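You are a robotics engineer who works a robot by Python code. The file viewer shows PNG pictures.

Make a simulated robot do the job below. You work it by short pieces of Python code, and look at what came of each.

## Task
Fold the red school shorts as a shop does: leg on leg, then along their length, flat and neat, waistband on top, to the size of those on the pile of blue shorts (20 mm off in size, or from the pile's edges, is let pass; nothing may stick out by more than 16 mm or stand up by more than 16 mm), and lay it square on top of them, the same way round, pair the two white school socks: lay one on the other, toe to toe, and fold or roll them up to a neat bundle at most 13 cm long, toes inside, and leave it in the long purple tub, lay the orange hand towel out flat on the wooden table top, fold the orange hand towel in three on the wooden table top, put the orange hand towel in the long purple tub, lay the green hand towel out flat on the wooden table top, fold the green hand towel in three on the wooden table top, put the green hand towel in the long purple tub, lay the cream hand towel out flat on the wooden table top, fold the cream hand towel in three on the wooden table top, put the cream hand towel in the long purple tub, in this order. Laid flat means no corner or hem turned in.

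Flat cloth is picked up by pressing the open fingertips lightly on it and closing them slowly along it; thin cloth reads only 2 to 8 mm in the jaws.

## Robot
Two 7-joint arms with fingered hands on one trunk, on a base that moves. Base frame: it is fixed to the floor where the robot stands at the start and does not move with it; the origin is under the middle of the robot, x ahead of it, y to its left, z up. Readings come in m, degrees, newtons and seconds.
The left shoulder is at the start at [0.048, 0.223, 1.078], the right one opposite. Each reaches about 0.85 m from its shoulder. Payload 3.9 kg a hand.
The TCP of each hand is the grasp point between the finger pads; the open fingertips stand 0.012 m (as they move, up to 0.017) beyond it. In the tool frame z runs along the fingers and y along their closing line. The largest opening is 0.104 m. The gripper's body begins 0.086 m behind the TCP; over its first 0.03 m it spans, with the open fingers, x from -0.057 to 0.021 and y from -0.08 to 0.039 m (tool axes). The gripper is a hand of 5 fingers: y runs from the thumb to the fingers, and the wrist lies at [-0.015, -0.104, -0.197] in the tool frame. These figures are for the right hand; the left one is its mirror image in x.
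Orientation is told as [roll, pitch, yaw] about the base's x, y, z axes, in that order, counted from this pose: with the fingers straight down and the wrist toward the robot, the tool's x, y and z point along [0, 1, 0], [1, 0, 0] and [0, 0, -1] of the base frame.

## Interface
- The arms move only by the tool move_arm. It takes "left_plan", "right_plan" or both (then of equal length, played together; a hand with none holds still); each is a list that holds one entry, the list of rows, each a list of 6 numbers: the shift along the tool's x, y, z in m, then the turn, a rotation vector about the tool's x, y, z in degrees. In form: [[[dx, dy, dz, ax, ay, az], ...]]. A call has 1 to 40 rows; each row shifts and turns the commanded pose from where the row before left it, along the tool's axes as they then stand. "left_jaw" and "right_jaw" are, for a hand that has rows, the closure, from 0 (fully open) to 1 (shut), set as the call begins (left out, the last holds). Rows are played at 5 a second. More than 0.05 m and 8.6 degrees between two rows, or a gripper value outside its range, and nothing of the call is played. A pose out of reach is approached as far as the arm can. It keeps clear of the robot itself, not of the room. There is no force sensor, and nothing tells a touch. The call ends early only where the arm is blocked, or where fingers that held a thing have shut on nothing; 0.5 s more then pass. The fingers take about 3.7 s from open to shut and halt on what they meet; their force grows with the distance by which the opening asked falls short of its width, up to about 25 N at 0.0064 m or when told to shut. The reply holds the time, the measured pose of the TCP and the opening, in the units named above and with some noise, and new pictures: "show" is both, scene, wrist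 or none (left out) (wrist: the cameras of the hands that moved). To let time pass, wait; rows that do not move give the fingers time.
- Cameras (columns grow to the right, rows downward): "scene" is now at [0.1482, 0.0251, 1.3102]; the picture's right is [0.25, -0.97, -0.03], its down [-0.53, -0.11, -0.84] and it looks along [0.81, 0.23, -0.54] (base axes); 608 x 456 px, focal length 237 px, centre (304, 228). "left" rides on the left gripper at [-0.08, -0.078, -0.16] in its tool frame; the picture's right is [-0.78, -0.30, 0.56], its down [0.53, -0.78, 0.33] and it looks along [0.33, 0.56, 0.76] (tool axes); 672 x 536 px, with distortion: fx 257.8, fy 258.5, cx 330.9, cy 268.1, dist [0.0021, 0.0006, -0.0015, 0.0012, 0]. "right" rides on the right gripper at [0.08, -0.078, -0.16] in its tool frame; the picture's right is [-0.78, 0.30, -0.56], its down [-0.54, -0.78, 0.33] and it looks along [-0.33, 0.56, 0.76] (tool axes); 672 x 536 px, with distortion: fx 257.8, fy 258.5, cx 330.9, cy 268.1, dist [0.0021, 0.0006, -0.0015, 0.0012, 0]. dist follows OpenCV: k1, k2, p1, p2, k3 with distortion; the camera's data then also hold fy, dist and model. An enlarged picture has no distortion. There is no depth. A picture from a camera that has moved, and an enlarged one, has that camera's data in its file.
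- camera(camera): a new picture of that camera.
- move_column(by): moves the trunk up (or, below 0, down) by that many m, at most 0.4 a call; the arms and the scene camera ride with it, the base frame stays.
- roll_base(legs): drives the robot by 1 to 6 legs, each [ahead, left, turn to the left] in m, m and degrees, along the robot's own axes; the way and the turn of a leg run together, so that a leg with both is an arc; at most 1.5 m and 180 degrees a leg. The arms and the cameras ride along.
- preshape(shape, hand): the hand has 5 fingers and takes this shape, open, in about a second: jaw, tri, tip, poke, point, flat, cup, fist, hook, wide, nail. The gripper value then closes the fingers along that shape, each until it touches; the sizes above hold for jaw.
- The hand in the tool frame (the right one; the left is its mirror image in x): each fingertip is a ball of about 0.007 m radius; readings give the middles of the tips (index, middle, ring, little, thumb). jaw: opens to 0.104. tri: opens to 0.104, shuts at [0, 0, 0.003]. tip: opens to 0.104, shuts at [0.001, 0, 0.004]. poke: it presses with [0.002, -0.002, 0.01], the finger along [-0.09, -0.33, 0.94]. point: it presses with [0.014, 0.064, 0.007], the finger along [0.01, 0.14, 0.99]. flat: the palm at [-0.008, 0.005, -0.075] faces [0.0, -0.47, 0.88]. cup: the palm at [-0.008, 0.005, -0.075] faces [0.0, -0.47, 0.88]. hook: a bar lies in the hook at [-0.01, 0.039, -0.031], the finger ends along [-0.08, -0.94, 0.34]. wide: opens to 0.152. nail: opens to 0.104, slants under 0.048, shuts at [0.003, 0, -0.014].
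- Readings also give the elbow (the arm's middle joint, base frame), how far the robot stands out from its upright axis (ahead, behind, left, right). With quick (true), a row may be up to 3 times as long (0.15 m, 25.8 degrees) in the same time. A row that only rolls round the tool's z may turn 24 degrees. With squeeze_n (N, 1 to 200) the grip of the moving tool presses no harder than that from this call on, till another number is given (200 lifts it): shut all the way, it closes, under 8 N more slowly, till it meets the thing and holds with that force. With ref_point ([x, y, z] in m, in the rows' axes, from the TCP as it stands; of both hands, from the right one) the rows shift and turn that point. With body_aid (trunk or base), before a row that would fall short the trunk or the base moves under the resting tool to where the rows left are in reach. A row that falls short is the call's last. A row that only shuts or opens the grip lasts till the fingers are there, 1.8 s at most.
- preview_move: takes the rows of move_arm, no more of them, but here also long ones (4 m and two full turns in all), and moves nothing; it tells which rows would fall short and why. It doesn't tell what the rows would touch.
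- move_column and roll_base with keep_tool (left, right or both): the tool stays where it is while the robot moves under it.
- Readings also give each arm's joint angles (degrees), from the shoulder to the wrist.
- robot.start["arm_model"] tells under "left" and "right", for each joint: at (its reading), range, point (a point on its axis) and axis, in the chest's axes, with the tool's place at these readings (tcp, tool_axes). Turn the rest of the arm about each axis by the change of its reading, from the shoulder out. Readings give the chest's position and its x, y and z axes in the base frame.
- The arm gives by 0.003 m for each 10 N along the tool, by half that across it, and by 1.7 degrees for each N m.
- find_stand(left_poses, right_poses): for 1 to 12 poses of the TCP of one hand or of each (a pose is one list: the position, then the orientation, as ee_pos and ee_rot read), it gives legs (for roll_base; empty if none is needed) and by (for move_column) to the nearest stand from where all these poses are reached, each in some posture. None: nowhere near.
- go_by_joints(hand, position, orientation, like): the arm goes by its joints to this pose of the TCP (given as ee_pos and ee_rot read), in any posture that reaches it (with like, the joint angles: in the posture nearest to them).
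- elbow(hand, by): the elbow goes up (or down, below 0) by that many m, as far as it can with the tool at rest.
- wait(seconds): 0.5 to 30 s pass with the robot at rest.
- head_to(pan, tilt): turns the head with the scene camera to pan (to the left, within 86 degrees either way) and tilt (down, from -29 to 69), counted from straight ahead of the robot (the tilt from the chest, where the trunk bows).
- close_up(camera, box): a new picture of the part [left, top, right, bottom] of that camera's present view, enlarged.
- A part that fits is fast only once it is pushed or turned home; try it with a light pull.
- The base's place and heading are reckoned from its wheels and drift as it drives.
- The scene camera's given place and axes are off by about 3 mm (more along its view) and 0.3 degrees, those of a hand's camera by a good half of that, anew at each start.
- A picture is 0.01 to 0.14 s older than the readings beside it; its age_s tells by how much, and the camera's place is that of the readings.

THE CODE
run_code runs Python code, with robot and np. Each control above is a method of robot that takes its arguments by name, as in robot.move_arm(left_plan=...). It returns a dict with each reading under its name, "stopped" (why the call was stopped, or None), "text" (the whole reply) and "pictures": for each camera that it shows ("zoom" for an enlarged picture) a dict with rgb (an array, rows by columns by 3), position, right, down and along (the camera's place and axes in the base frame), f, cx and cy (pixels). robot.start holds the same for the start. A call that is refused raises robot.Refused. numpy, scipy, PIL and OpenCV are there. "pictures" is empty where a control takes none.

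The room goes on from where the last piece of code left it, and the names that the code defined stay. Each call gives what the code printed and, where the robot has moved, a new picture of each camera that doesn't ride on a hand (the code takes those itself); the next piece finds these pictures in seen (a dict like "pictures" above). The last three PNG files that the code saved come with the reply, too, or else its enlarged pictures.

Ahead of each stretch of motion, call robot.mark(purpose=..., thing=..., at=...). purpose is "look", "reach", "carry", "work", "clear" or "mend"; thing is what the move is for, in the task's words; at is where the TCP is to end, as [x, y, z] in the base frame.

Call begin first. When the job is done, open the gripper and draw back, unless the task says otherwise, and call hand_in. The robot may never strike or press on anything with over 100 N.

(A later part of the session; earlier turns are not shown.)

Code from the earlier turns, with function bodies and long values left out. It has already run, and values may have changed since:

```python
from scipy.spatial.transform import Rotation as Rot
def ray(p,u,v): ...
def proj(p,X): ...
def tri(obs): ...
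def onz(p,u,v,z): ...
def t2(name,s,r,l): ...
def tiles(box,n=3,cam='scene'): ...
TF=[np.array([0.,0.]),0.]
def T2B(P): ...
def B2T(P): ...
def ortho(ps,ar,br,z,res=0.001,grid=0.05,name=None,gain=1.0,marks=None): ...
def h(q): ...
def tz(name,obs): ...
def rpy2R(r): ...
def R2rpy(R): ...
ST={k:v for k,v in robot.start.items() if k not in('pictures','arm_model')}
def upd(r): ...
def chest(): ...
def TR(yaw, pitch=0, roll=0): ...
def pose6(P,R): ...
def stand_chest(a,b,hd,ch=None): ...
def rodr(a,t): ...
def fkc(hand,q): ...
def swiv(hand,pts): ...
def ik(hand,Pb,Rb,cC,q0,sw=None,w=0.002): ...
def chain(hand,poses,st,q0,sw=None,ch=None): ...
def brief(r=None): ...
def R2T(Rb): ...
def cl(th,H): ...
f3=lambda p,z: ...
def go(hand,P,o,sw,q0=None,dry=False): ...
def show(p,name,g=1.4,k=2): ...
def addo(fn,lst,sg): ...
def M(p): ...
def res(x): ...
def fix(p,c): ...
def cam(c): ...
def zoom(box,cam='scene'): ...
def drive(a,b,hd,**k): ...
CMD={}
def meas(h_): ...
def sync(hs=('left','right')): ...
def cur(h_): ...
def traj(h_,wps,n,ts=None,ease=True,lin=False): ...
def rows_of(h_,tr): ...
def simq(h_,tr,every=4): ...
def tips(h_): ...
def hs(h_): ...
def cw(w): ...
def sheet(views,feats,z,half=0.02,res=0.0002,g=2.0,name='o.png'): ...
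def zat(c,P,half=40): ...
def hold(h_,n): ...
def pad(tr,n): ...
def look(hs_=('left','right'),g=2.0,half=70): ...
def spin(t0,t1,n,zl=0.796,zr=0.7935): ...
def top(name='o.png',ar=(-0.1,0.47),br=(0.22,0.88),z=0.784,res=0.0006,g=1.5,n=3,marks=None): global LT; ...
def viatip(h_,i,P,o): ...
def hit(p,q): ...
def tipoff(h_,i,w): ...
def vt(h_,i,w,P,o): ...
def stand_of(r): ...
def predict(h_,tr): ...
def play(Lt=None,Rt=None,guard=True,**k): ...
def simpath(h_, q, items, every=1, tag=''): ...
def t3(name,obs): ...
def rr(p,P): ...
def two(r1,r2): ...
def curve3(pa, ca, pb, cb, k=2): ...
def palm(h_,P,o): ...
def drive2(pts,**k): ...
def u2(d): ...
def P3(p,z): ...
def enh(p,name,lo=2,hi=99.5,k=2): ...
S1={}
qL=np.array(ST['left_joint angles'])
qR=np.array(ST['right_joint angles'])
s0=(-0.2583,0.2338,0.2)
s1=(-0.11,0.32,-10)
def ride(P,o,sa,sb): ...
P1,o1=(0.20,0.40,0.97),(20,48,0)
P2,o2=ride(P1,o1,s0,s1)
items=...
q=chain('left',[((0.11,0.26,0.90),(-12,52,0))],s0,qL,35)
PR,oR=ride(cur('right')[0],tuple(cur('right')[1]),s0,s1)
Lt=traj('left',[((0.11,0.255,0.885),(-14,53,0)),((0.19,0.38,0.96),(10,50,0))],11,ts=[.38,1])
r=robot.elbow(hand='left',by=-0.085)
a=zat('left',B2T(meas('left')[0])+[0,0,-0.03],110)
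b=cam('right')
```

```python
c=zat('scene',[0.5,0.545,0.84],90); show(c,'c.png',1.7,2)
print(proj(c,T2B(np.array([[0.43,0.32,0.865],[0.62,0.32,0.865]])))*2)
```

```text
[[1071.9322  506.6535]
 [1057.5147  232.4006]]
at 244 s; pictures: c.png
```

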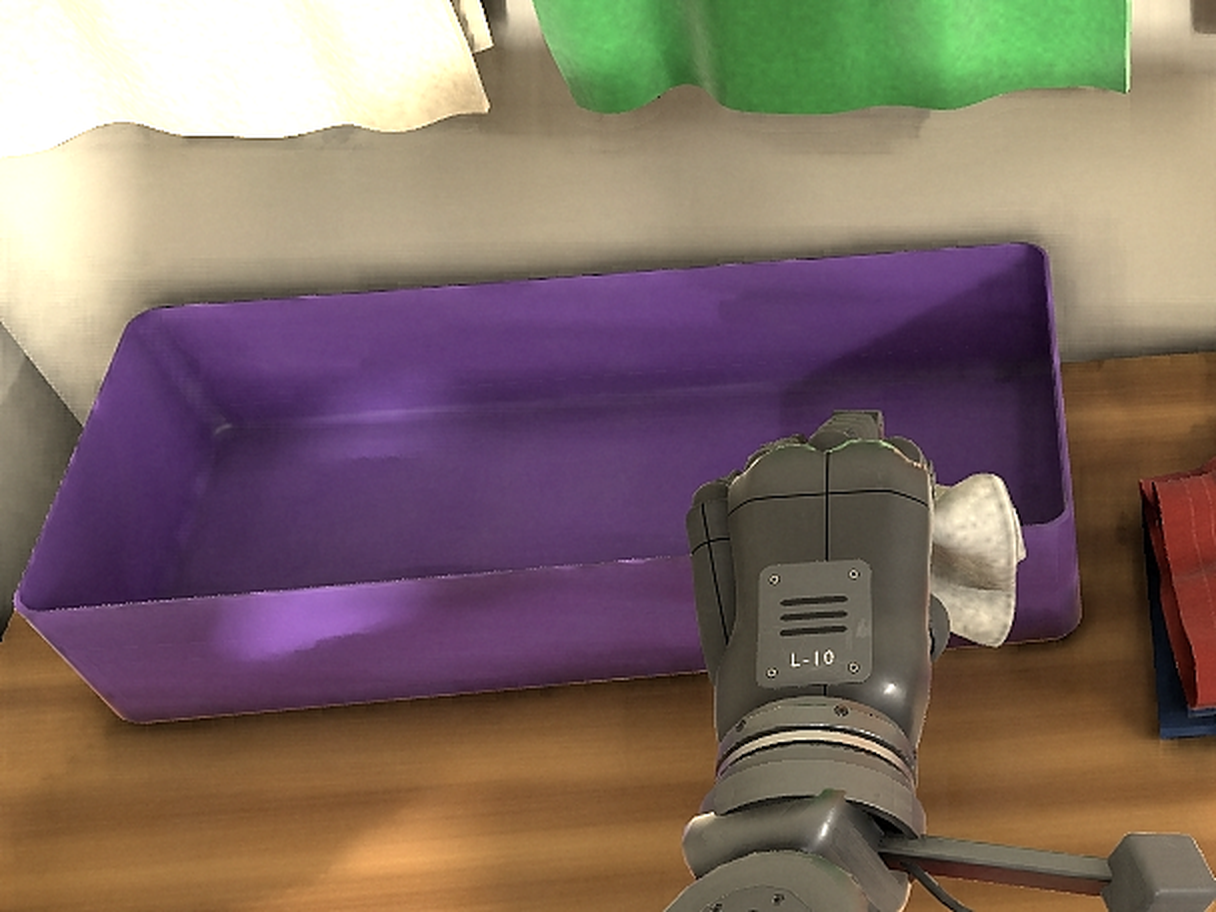

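```python
tz('rim FR',[(c,(1062,520)),(a,(1255,440))])
tz('rim BR',[(c,(1040,246)),(a,(1097,122))])
tz('rim FL',[(c,(19,604)),(S1['tub'],(20,470))])
tz('fold corner',[(c,(1000,643)),(a,(1095,795))])
for z in(0.858,0.865,0.87):
    print(z,[np.round(B2T(onz(c,*h(uv),z))[:2],3) for uv in((19,604),(1062,520),(140,312),(1040,246))])
print([np.round(B2T(onz(c,*h(uv),.78))[:2],3) for uv in((130,722),(500,692),(1065,638))], B2T(onz(c,*h((222,428)),.785)))
print(tips('left'))
```

```text
rim FR [0.4131 0.3256 0.8762] [0.0009, 0.0009]
rim BR [0.6068 0.3302 0.8679] [0.0005, 0.0005]
rim FL [0.4008 0.7658 0.8777] [0.0014, 0.0014]
fold corner [0.337  0.3533 0.8904] [0.0018, 0.0018]
0.858 [array([0.417, 0.784]), array([0.429, 0.325]), array([0.604, 0.789]), array([0.619, 0.33 ])]
0.865 [array([0.411, 0.778]), array([0.423, 0.325]), array([0.596, 0.783]), array([0.61, 0.33])]
0.87 [array([0.407, 0.774]), array([0.419, 0.325]), array([0.59 , 0.779]), array([0.604, 0.33 ])]
[array([0.404, 0.772]), array([0.408, 0.6  ]), array([0.418, 0.329])] [0.591  0.7785 0.785 ]
[[0.3599 0.3784 0.961 ]
 [0.3627 0.3937 0.9604]
 [0.3533 0.4133 0.9601]
 [0.3441 0.4278 0.9693]
 [0.3473 0.3841 0.9461]]
at 244 s; pictures: none, as the robot has not moved
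```

```python
def bank(yaw,pitch,bk):
    R=Rot.from_rotvec(np.radians(bk)*np.r_[u2(yaw+TF[1]),0]).as_matrix()@TR(yaw,pitch,0); return tuple(R2T(R))
CAMO={'left':np.array([-0.08,-0.078,-0.16]),'right':np.array([0.08,-0.078,-0.16])}
def clear(h_,tr,idx=None):
    pr=predict(h_,tr)
    for i in (idx or range(len(tr))):
        p,R=tr[i]; E,W=pr[i][2][3],pr[i][2][5]; t=(0.41-W[0])/(E[0]-W[0])
        print(i,'P',np.round(B2T(p),3),'cam',np.round(B2T(p+R@CAMO[h_]),3),'wr',np.round(W,3),'fore@rim z %.3f'%(W[2]+t*(E[2]-W[2])),'elb',np.round(E,2),'q',np.round(pr[i][0]).astype(int))
o_a=bank(83,50,-8); o_b=bank(83,48,-8); o_c=bank(83,35,-4)
Lt=traj('left',[((0.45,0.60,0.965),(45,48,0)),((0.505,0.715,0.935),bank(78,48,-6)),((0.514,0.730,0.868),o_a)],17,ts=[.5,.78,1])
clear('left',Lt,[3,6,8,10,12,14,16])
```

```text
3 P [0.387 0.463 0.964] cam [0.237 0.347 1.01 ] wr [0.172 0.429 1.014] fore@rim z 1.112 elb [0.06 0.71 0.97] q [ 20  39 -52 125 -46 -85  78]
6 P [0.428 0.552 0.965] cam [0.326 0.392 1.013] wr [0.237 0.448 1.018] fore@rim z 1.068 elb [0.08 0.7  0.97] q [ 22  37 -44 116 -43 -94  79]
8 P [0.458 0.617 0.964] cam [0.408 0.435 1.014] wr [0.307 0.462 1.019] fore@rim z 1.041 elb [0.1  0.68 0.97] q [  27   34  -39  102  -44 -100   80]
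10 P [0.492 0.69  0.949] cam [0.507 0.503 1.004] wr [0.402 0.493 1.003] fore@rim z 1.003 elb [0.14 0.65 0.99] q [  36   28  -34   78  -46 -103   89]
12 P [0.508 0.72  0.927] cam [0.55  0.538 0.984] wr [0.448 0.51  0.978] fore@rim z 0.981 elb [0.17 0.62 1.  ] q [  42   23  -33   60  -48 -102   98]
14 P [0.513 0.728 0.895] cam [0.563 0.548 0.951] wr [0.464 0.515 0.942] fore@rim z 0.954 elb [0.18 0.59 1.  ] q [ 45  20 -33  46 -49 -99 107]
16 P [0.514 0.73  0.868] cam [0.566 0.55  0.922] wr [0.466 0.516 0.912] fore@rim z 0.931 elb [0.18 0.58 1.01] q [ 46  16 -34  36 -50 -96 113]
at 244 s; pictures: none, as the robot has not moved
```

```python
o_a=bank(83,49,-7); o_b=bank(83,47,-7); o_c=bank(83,34,-3)
Lt=traj('left',[((0.46,0.60,0.955),(45,48,0)),((0.505,0.712,0.912),bank(76,48,-6)),((0.514,0.726,0.868),o_a)],17,ts=[.5,.8,1])
play(Lt,None)
Lt=traj('left',[((0.512,0.708,0.851),o_b),((0.509,0.688,0.837),bank(83,41,-5)),((0.507,0.672,0.822),o_c)],8,ts=[.35,.68,1],ease=False)
clear('left',Lt,[2,5,7])
play(Lt,None)
a=zat('left',B2T(meas('left')[0])+[0,0,-0.01],110); show(a,'a.png',1.6,2)
c=zat('scene',[0.51,0.69,0.81],40); show(c,'c.png',1.7,2)
```

```text
t 247.5
l P [0.5158 0.7264 0.8668] dev mm [ 1.8  0.4 -1.2] ypr [ 90.6  48.6 -10.4] w 0.0 tipz [860.3 859.7 856.9 864.2 845.9] q [ 46  16 -31  38 -51 -96 111] elb [0.18 0.58 1.  ]
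2 P [0.512 0.707 0.85 ] cam [0.564 0.529 0.912] wr [0.464 0.496 0.907] fore@rim z 0.925 elb [0.18 0.56 1.  ] q [ 45  14 -31  36 -50 -96 113]
5 P [0.508 0.684 0.834] cam [0.562 0.514 0.914] wr [0.462 0.482 0.918] fore@rim z 0.932 elb [0.18 0.56 0.99] q [ 44  13 -28  40 -46 -96 108]
7 P [0.507 0.672 0.822] cam [0.563 0.51  0.915] wr [0.463 0.479 0.926] fore@rim z 0.939 elb [0.18 0.56 0.99] q [ 44  13 -26  42 -43 -95 105]
t 250.7
l P [0.5085 0.673  0.8205] dev mm [ 1.5  1.  -1.5] ypr [84.7 34.  -3.5] w 0.0 tipz [812.2 811.8 812.4 822.9 802.3] q [ 44  12 -26  42 -43 -95 105] elb [0.18 0.56 0.99]
at 252 s; pictures: scene, a.png, c.png
```

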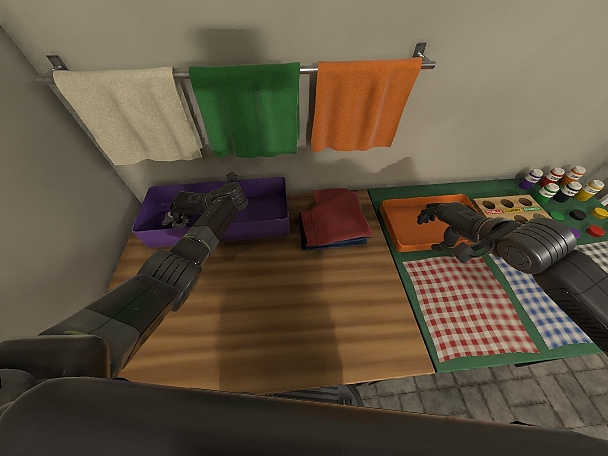

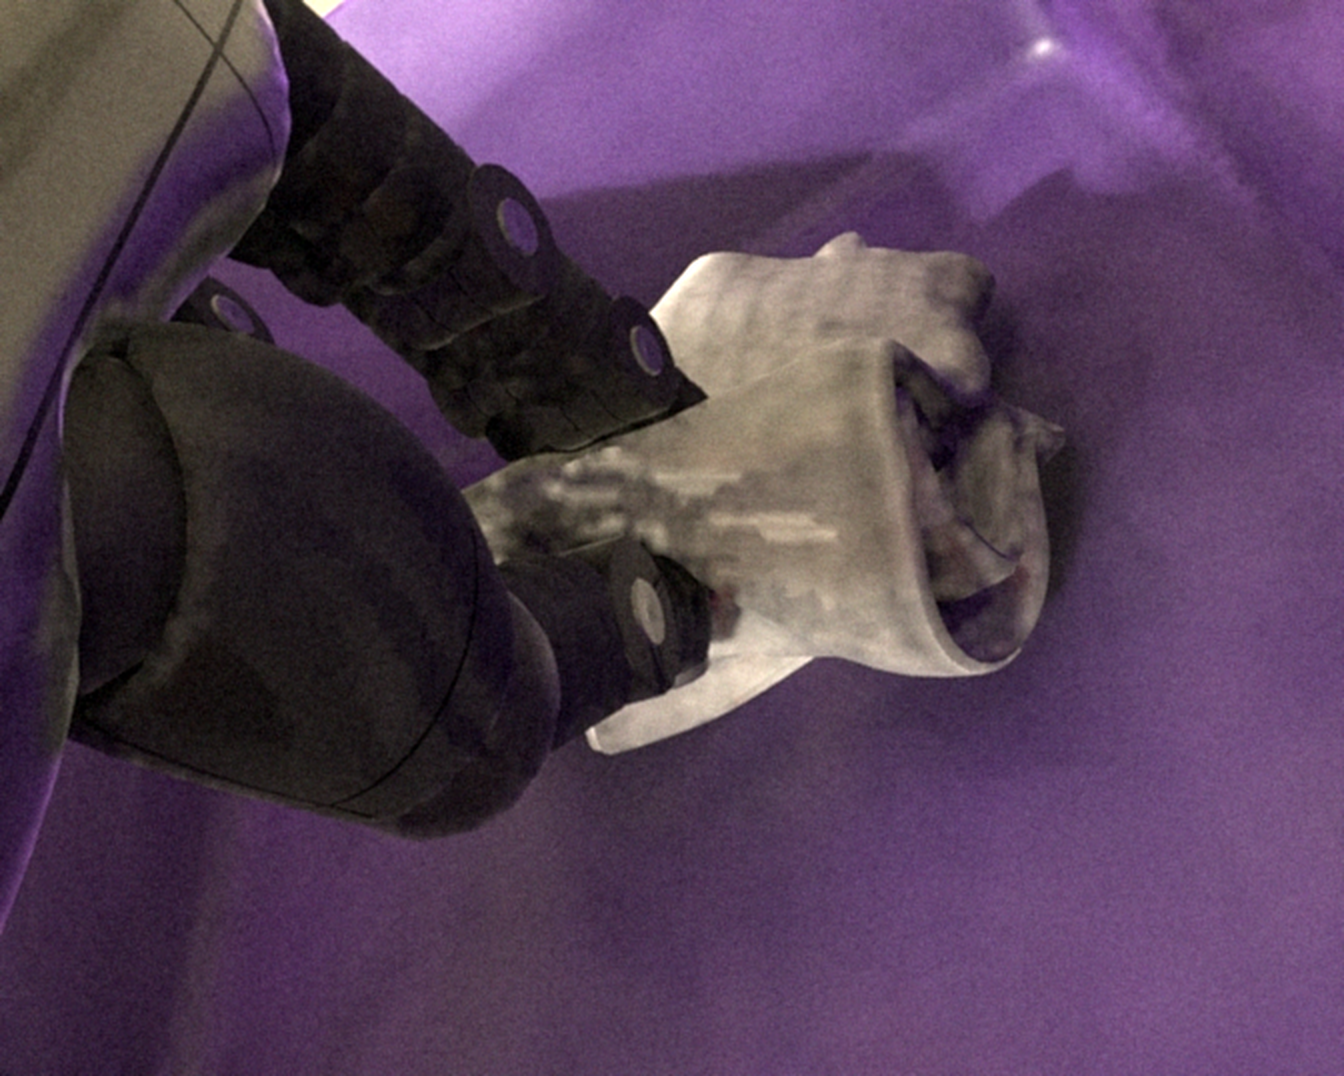

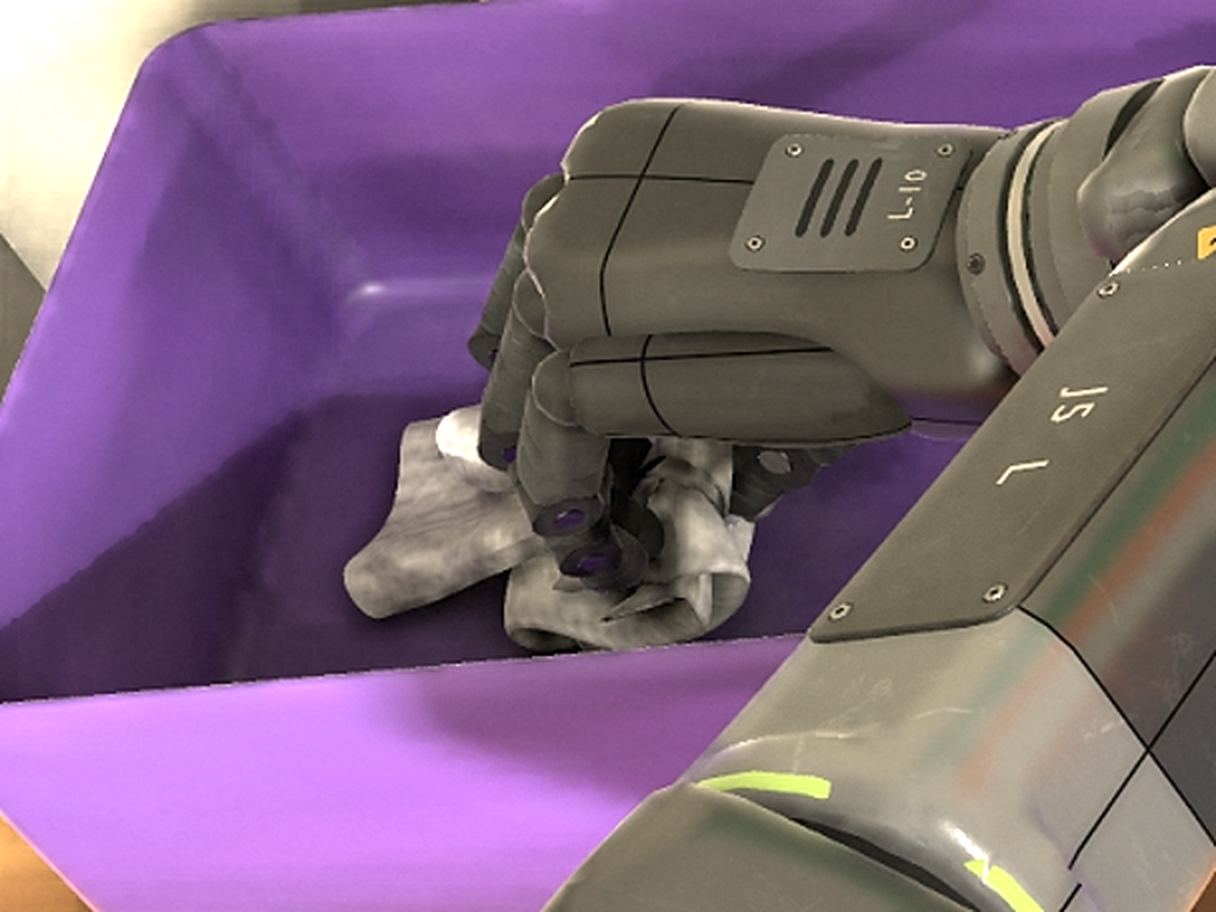

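```python
Lt=traj('left',[((0.506,0.662,0.814),bank(83,36,-3))],3)
play(Lt,None,quiet=True)
robot.mark(purpose='clear',thing='white school socks',at=list(map(float,T2B([0.495,0.60,0.89]))))
Lt=traj('left',[((0.505,0.657,0.820),None),((0.503,0.635,0.829),bank(83,35,-3)),((0.499,0.608,0.845),(82,30,0)),((0.495,0.595,0.885),(80,22,0))],12,ts=[.3,.56,.8,1],ease=False)
play(Lt,None,lj=cw(0.056))
a=zat('left',[0.51,0.69,0.80],90); show(a,'a.png',1.6,2)
c=zat('scene',[0.51,0.69,0.81],32); show(c,'c.png',1.7,2)
```

```text
t 259.4
l P [0.4952 0.5961 0.8842] dev mm [ 0.2  1.1 -0.8] ypr [79.8 21.9  0.1] w 0.0557 tipz [887.2 886.5 890.3 903.6 861.5] q [  44   11  -24   64  -36 -109   89] elb [0.18 0.55 0.99]
at 259 s; pictures: scene, a.png, c.png
```

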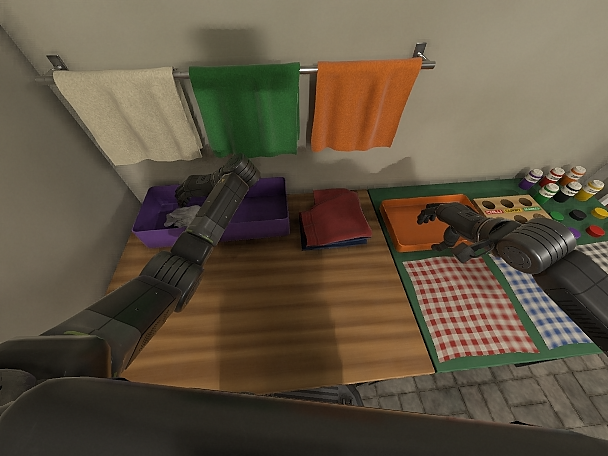

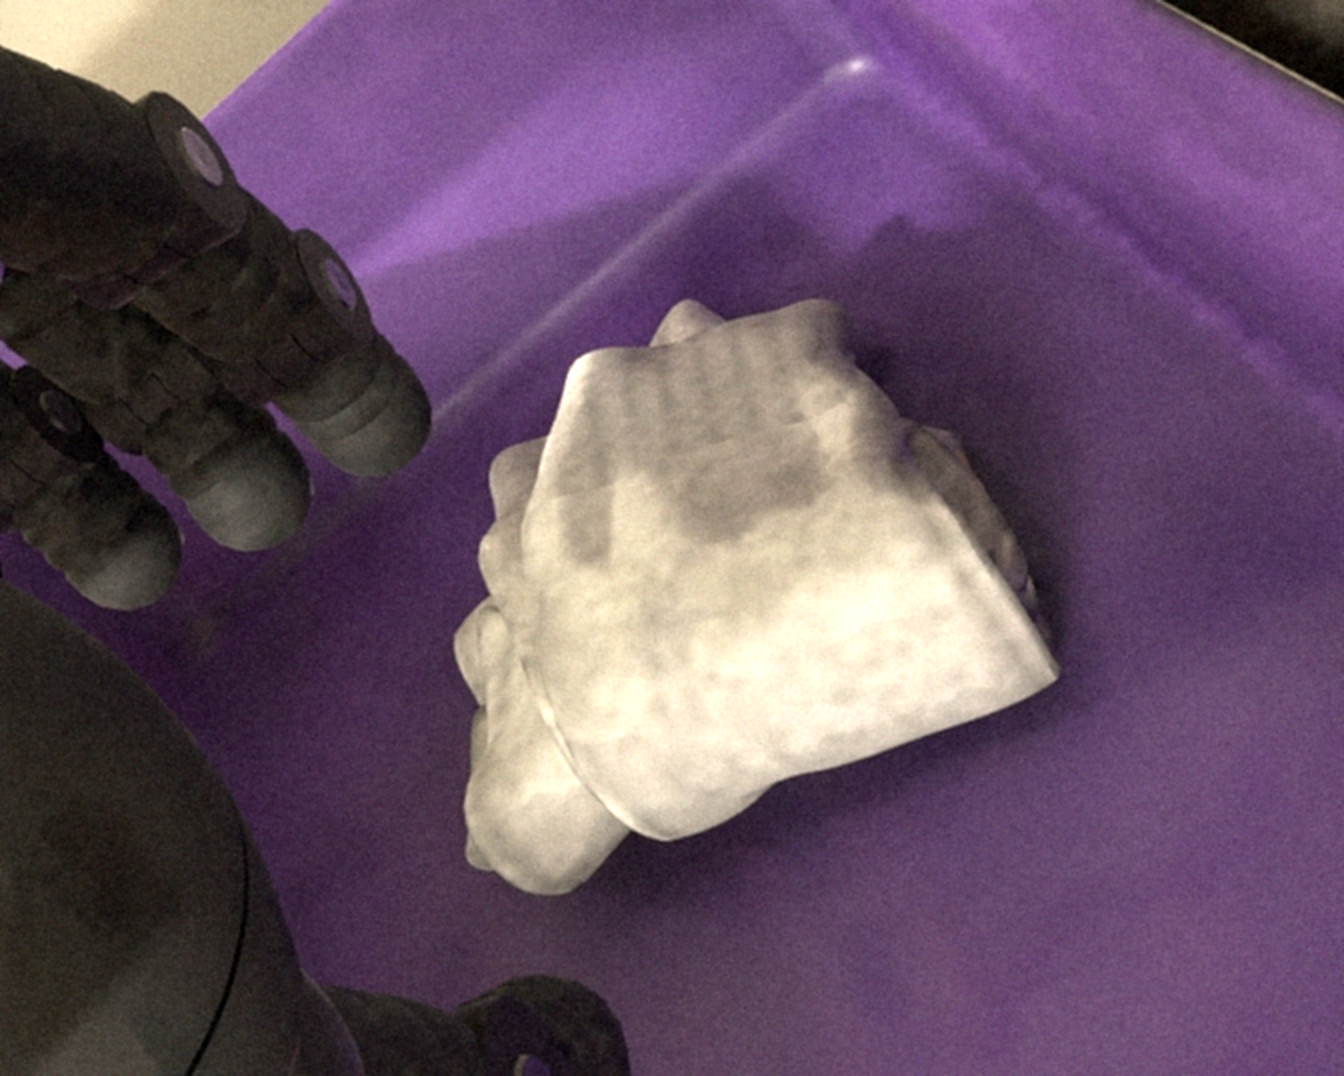

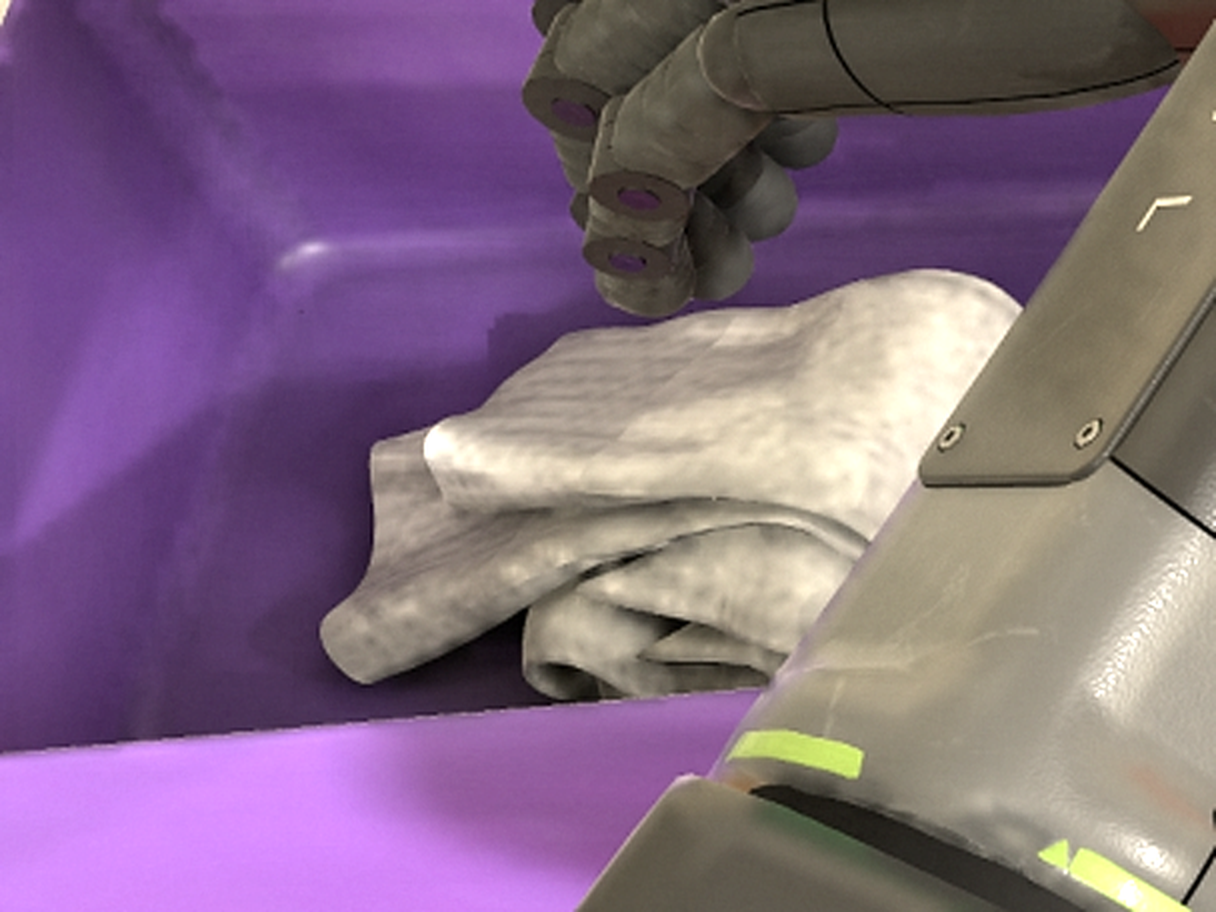

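```python
tz('Lcuff left',[(a,(497,455)),(c,(325,640))])
tz('Lcuff right',[(a,(690,302)),(c,(372,448))])
tz('Ucuff left',[(a,(585,352)),(c,(428,432))])
tz('Ucuff right',[(a,(832,302)),(c,(565,335))])
tz('fold1 left',[(a,(457,645)),(c,(527,620))])
tz('toe spike',[(a,(490,615)),(c,(583,590))])
ortho([a],(0.42,0.60),(0.58,0.78),0.81,res=0.0003,grid=0.02,name='a.png',gain=1.5)
ortho([c],(0.42,0.60),(0.58,0.78),0.81,res=0.0003,grid=0.02,name='c.png',gain=1.6)
```

```text
Lcuff left [0.4872 0.7421 0.7948] [0.002, 0.002]
Lcuff right [0.5333 0.7462 0.7925] [0.0008, 0.0008]
Ucuff left [0.5157 0.7218 0.8155] [0.0011, 0.0011]
Ucuff right [0.5531 0.7136 0.7981] [0.0003, 0.0003]
fold1 left [0.4721 0.6934 0.8101] [0.0022, 0.0022]
toe spike [0.4798 0.6879 0.8115] [0.0008, 0.0008]
at 259 s; pictures: a.png, c.png
```

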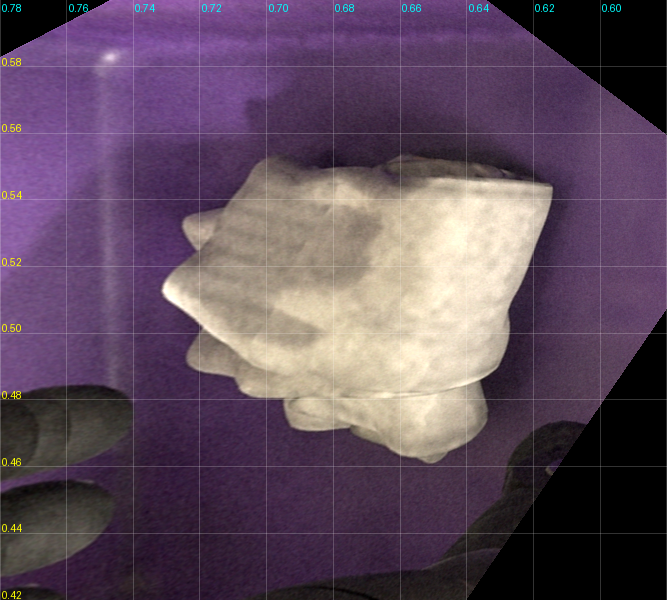

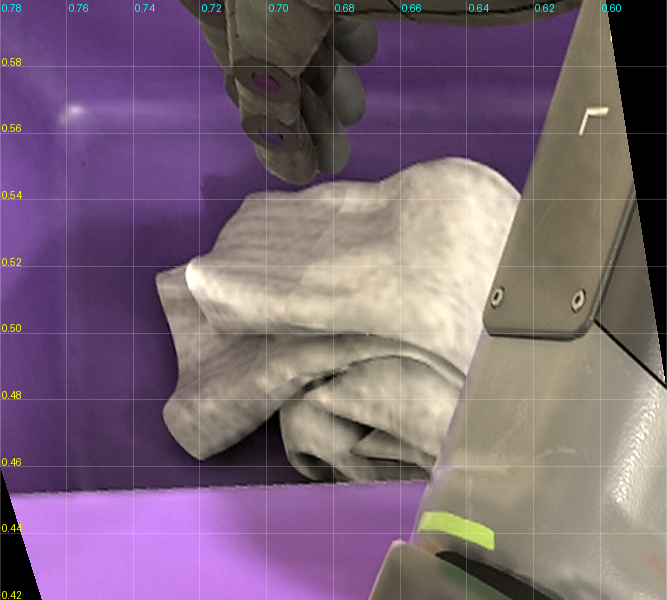

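```python
o_p=bank(81,35,-4)
A_=viatip('left',4,[0.521,0.606,0.798],o_p); B_=viatip('left',4,[0.523,0.670,0.798],o_p); print(A_,B_)
robot.mark(purpose='work',thing='white school socks',at=list(map(float,T2B(B_[0]))))
Lt=traj('left',[(A_[0]+[-0.003,-0.012,0.022],o_p),A_,B_],16,ts=[.25,.42,1])
clear('left',Lt,[3,7,15])
play(Lt,None)
a=zat('left',[0.51,0.72,0.80],100); show(a,'a.png',1.6,2)
c=zat('scene',[0.51,0.715,0.81],32); show(c,'c.png',1.7,2)
```

```text
(array([0.524 , 0.6338, 0.8206]), (np.float64(83.79633319709171), np.float64(34.9023305288989), np.float64(-4.879218120996551))) (array([0.526 , 0.6978, 0.8206]), (np.float64(83.79633319709171), np.float64(34.9023305288989), np.float64(-4.879218120996551)))
3 P [0.518 0.617 0.851] cam [0.567 0.453 0.945] wr [0.466 0.425 0.955] fore@rim z 0.964 elb [0.19 0.53 1.  ] q [  47    9  -29   44  -43 -100  103]
7 P [0.525 0.641 0.821] cam [0.573 0.475 0.912] wr [0.472 0.448 0.921] fore@rim z 0.941 elb [0.19 0.53 1.01] q [ 49   8 -29  32 -43 -93 110]
15 P [0.526 0.698 0.821] cam [0.575 0.533 0.912] wr [0.473 0.505 0.921] fore@rim z 0.940 elb [0.19 0.56 1.01] q [ 47  14 -28  36 -42 -89 108]
t 263.0
l P [0.5265 0.6985 0.8193] dev mm [ 0.4  0.6 -1.3] ypr [83.8 34.8 -4.9] w 0.0557 tipz [830.2 828.2 830.4 841.4 789.8] q [ 47  14 -27  36 -43 -89 108] elb [0.19 0.56 1.01]
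at 263 s; pictures: scene, a.png, c.png
```

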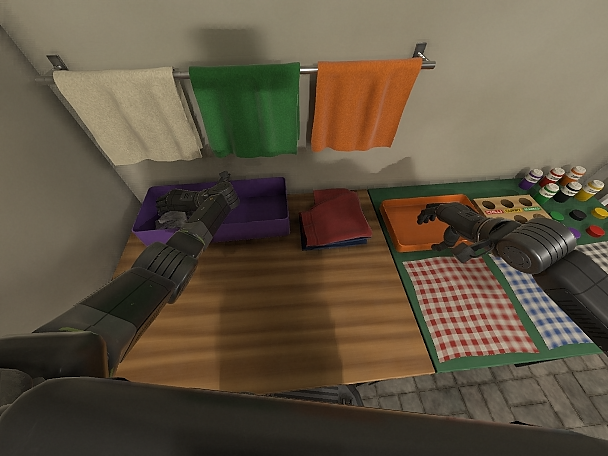

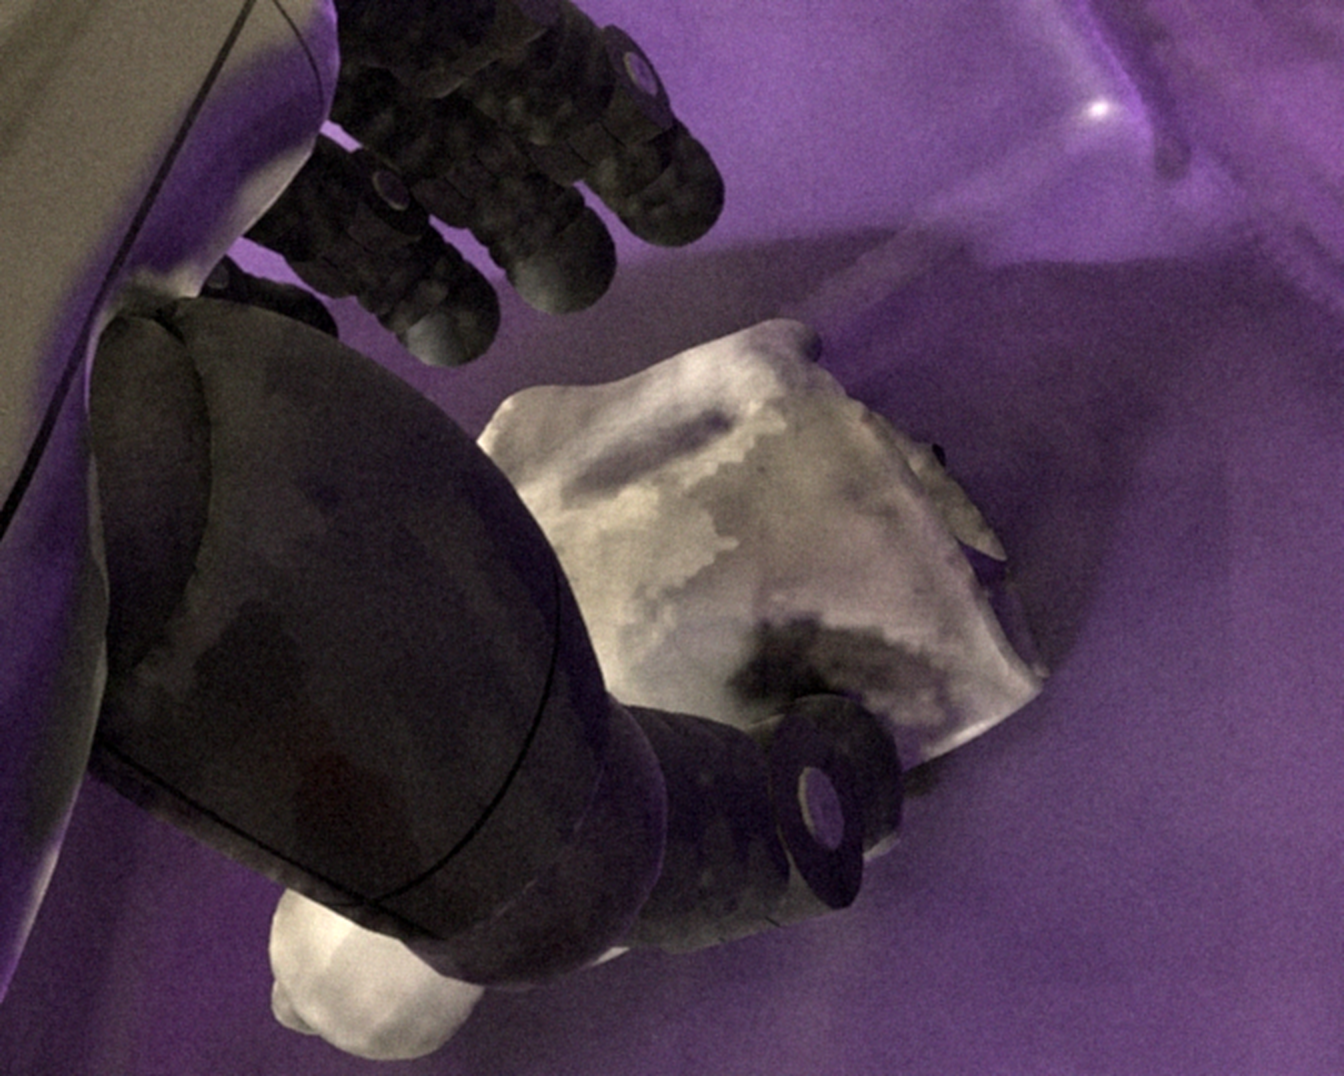

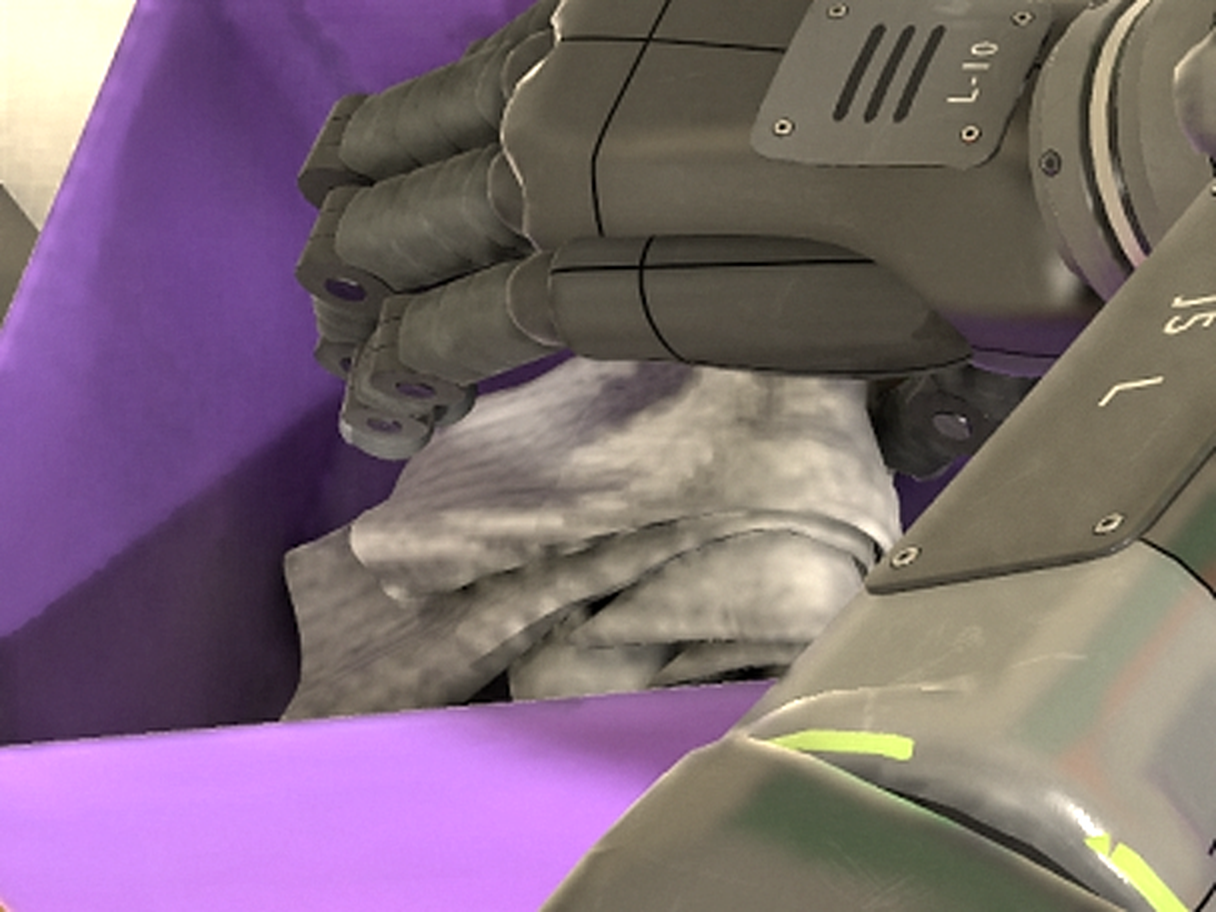

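```python
print('Lcuff R',B2T(onz(c,*h((287,555)),0.7925)))
tz('Ucuff left',[(a,(520,392)),(c,(354,530))])
print('Ucuff right',B2T(onz(a,*h((795,322)),0.798)),'fold far',B2T(onz(a,*h((1042,685)),0.80)),B2T(onz(a,*h((1042,685)),0.81)),'near',B2T(onz(a,*h((420,1058)),0.805)),'hl',B2T(onz(a,*h((1100,108)),0.787)))
print(tips('left'))
ortho([a],(0.42,0.60),(0.62,0.80),0.80,res=0.0003,grid=0.02,name='a.png',gain=1.5)
ortho([c],(0.42,0.60),(0.62,0.80),0.795,res=0.0003,grid=0.02,name='c.png',gain=1.8)
```

```text
Lcuff R [0.505  0.7763 0.7925]
Ucuff left [0.4938 0.7529 0.8127] [0.0014, 0.0014]
Ucuff right [0.5323 0.7565 0.798 ] fold far [0.5476 0.6638 0.8   ] [0.5499 0.6524 0.81  ] near [0.4788 0.6564 0.805 ] hl [0.5867 0.7836 0.787 ]
[[0.5364 0.7285 0.8372]
 [0.5202 0.7305 0.8352]
 [0.5029 0.7317 0.8374]
 [0.485  0.7277 0.8484]
 [0.5234 0.6706 0.7968]]
at 263 s; pictures: a.png, c.png
```

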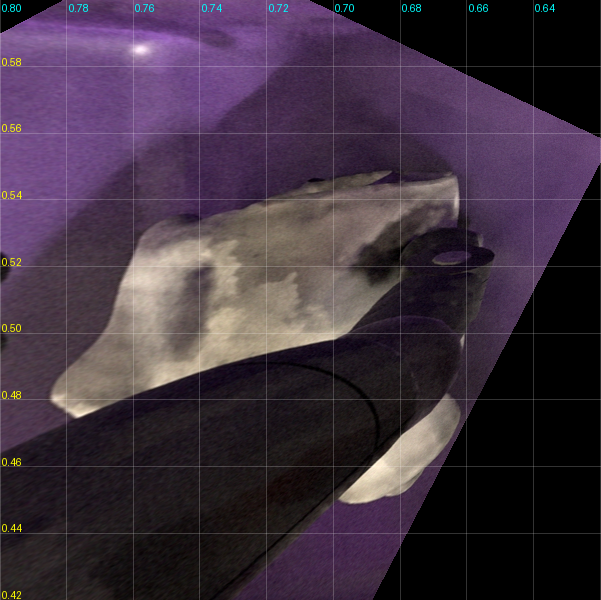

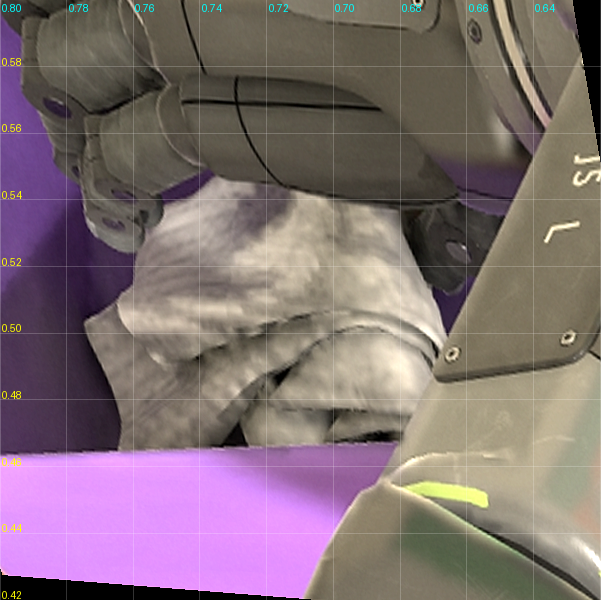

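```python
o1=(85,28,0); o2=(64,28,0)
A0=vt('left',4,0.036,[0.510,0.655,0.806],(85,31,0)); A_=vt('left',4,0.036,[0.505,0.661,0.7965],o1); M_=vt('left',4,0.036,[0.499,0.670,0.7965],(69,28,0)); B_=vt('left',4,0.036,[0.495,0.692,0.7965],o2)
print(A0,A_,B_)
robot.mark(purpose='work',thing='white school socks',at=list(map(float,T2B(B_[0]))))
Lt=traj('left',[A0,A_,M_,B_],17,ts=[.22,.4,.7,1],ease=False)
clear('left',Lt,[3,6,11,16])
play(Lt,None,lj=cw(0.036))
print(tips('left'))
a=zat('left',[0.51,0.72,0.80],100); show(a,'a.png',1.6,2)
c=zat('scene',[0.51,0.72,0.81],32); show(c,'c.png',1.7,2)
```

```text
(array([0.5117, 0.6746, 0.8219]), (85, 31, 0)) (array([0.5068, 0.6814, 0.8113]), (85, 28, 0)) (array([0.504 , 0.7104, 0.8113]), (64, 28, 0))
3 P [0.511 0.675 0.822] cam [0.578 0.519 0.919] wr [0.48  0.486 0.938] fore@rim z 0.955 elb [0.19 0.55 1.01] q [ 48  12 -25  36 -40 -95 103]
6 P [0.507 0.682 0.811] cam [0.574 0.531 0.916] wr [0.475 0.499 0.936] fore@rim z 0.952 elb [0.19 0.56 1.  ] q [ 46  13 -23  39 -38 -94 102]
11 P [0.506 0.689 0.811] cam [0.529 0.526 0.916] wr [0.426 0.522 0.936] fore@rim z 0.938 elb [0.14 0.61 0.97] q [ 34  21 -25  61 -35 -87  92]
16 P [0.504 0.71  0.811] cam [0.513 0.546 0.916] wr [0.409 0.551 0.936] fore@rim z 0.936 elb [0.12 0.64 0.97] q [ 30  26 -24  67 -32 -83  89]
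t 267.7
l P [0.5047 0.7108 0.8107] dev mm [ 0.7  0.4 -0.6] ypr [64.1 28.   0.2] w 0.0354 tipz [812.1 811.7 816.5 826.9 788.6] q [ 31  26 -25  66 -32 -83  90] elb [0.12 0.64 0.97]
[[0.5201 0.7297 0.8191]
 [0.5052 0.7368 0.8187]
 [0.4894 0.7426 0.8235]
 [0.4748 0.746  0.8339]
 [0.4955 0.6919 0.7956]]
at 268 s; pictures: scene, a.png, c.png
```

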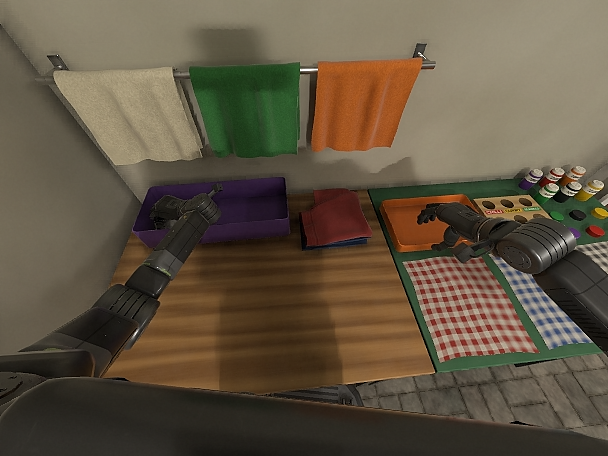

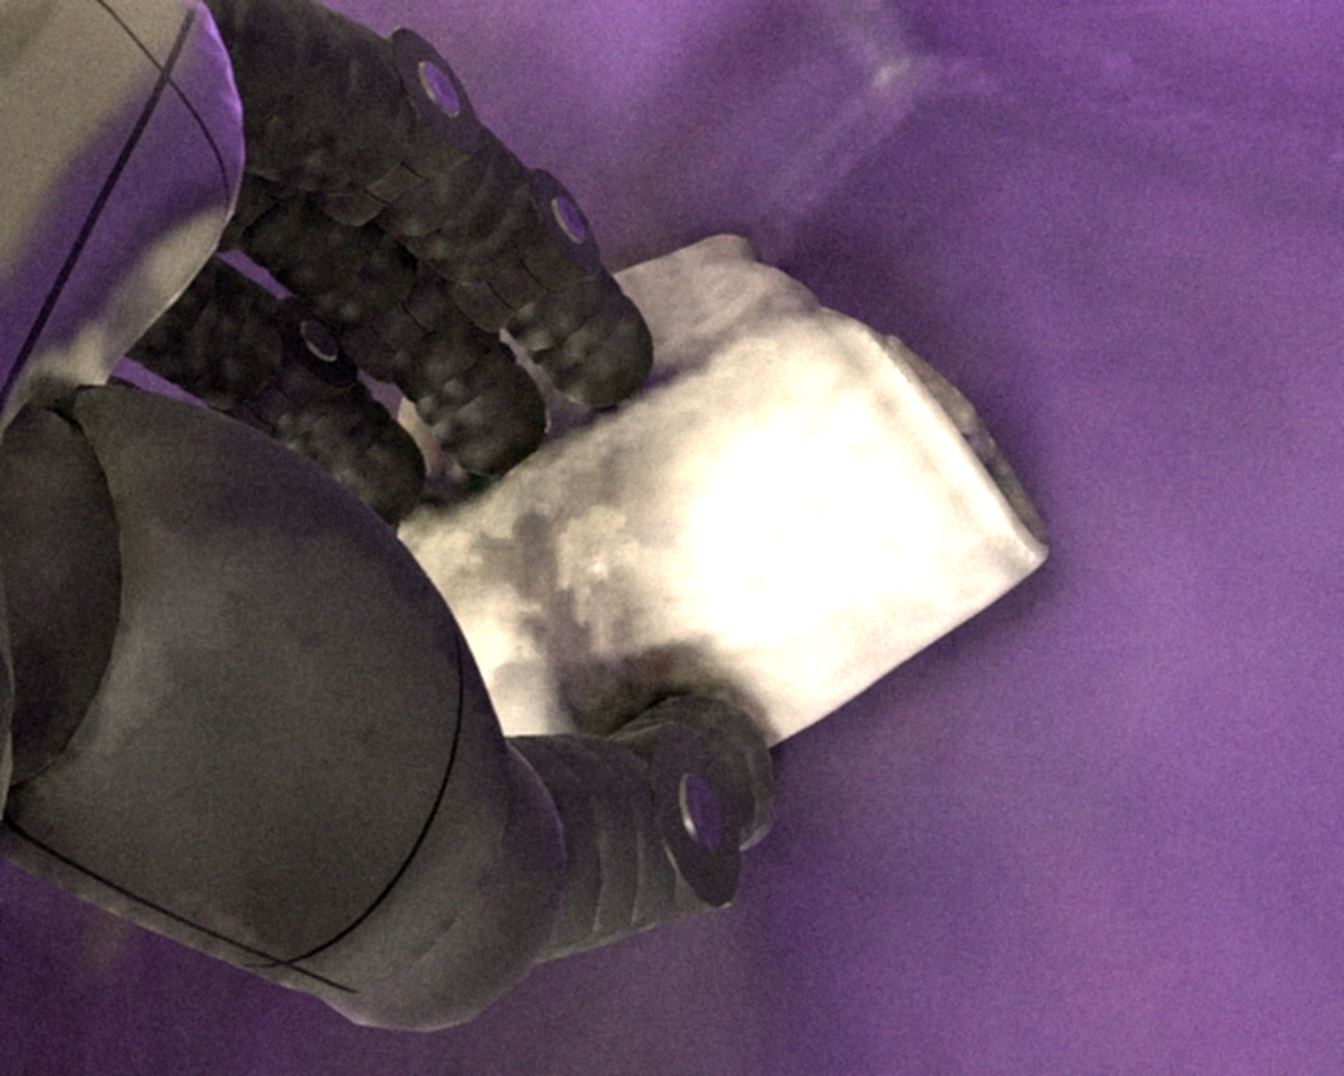

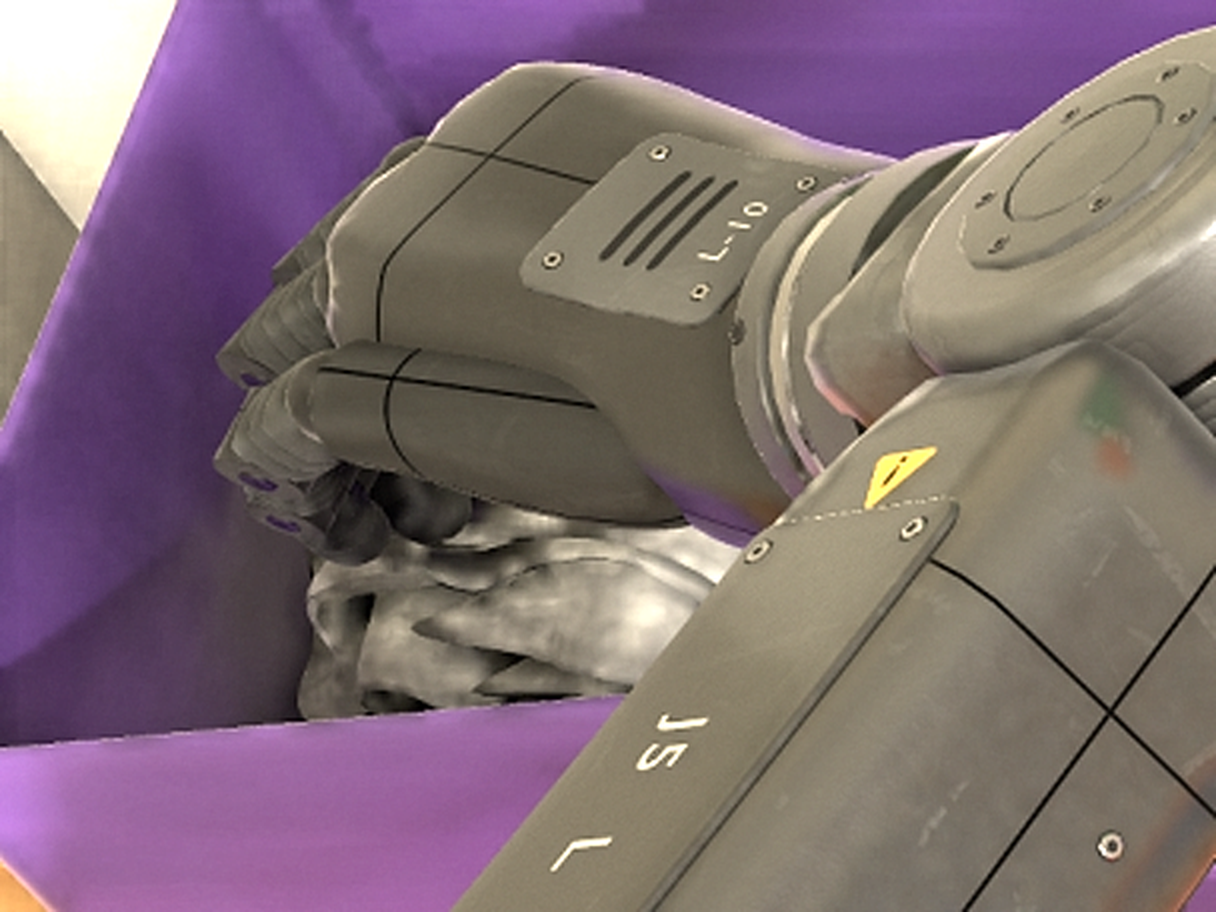

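```python
robot.mark(purpose='clear',thing='white school socks',at=list(map(float,T2B([0.46,0.58,0.92]))))
Lt=traj('left',[((0.501,0.703,0.826),None),((0.49,0.665,0.875),(60,28,0)),((0.46,0.58,0.925),(50,36,0))],10,ts=[.22,.55,1])
play(Lt,None)
a=zat('left',[0.50,0.72,0.80],60); show(a,'a.png',1.4,2)
c=zat('scene',[0.50,0.72,0.81],28); show(c,'c.png',1.7,2)
```

```text
t 270.3
l P [0.461  0.5807 0.9245] dev mm [ 1.   0.7 -0.5] ypr [50.  35.9  0.1] w 0.0354 tipz [929.1 928.6 933.2 943.  899.7] q [  28   25  -34   99  -39 -100   76] elb [0.11 0.64 0.95]
at 270 s; pictures: scene, a.png, c.png
```

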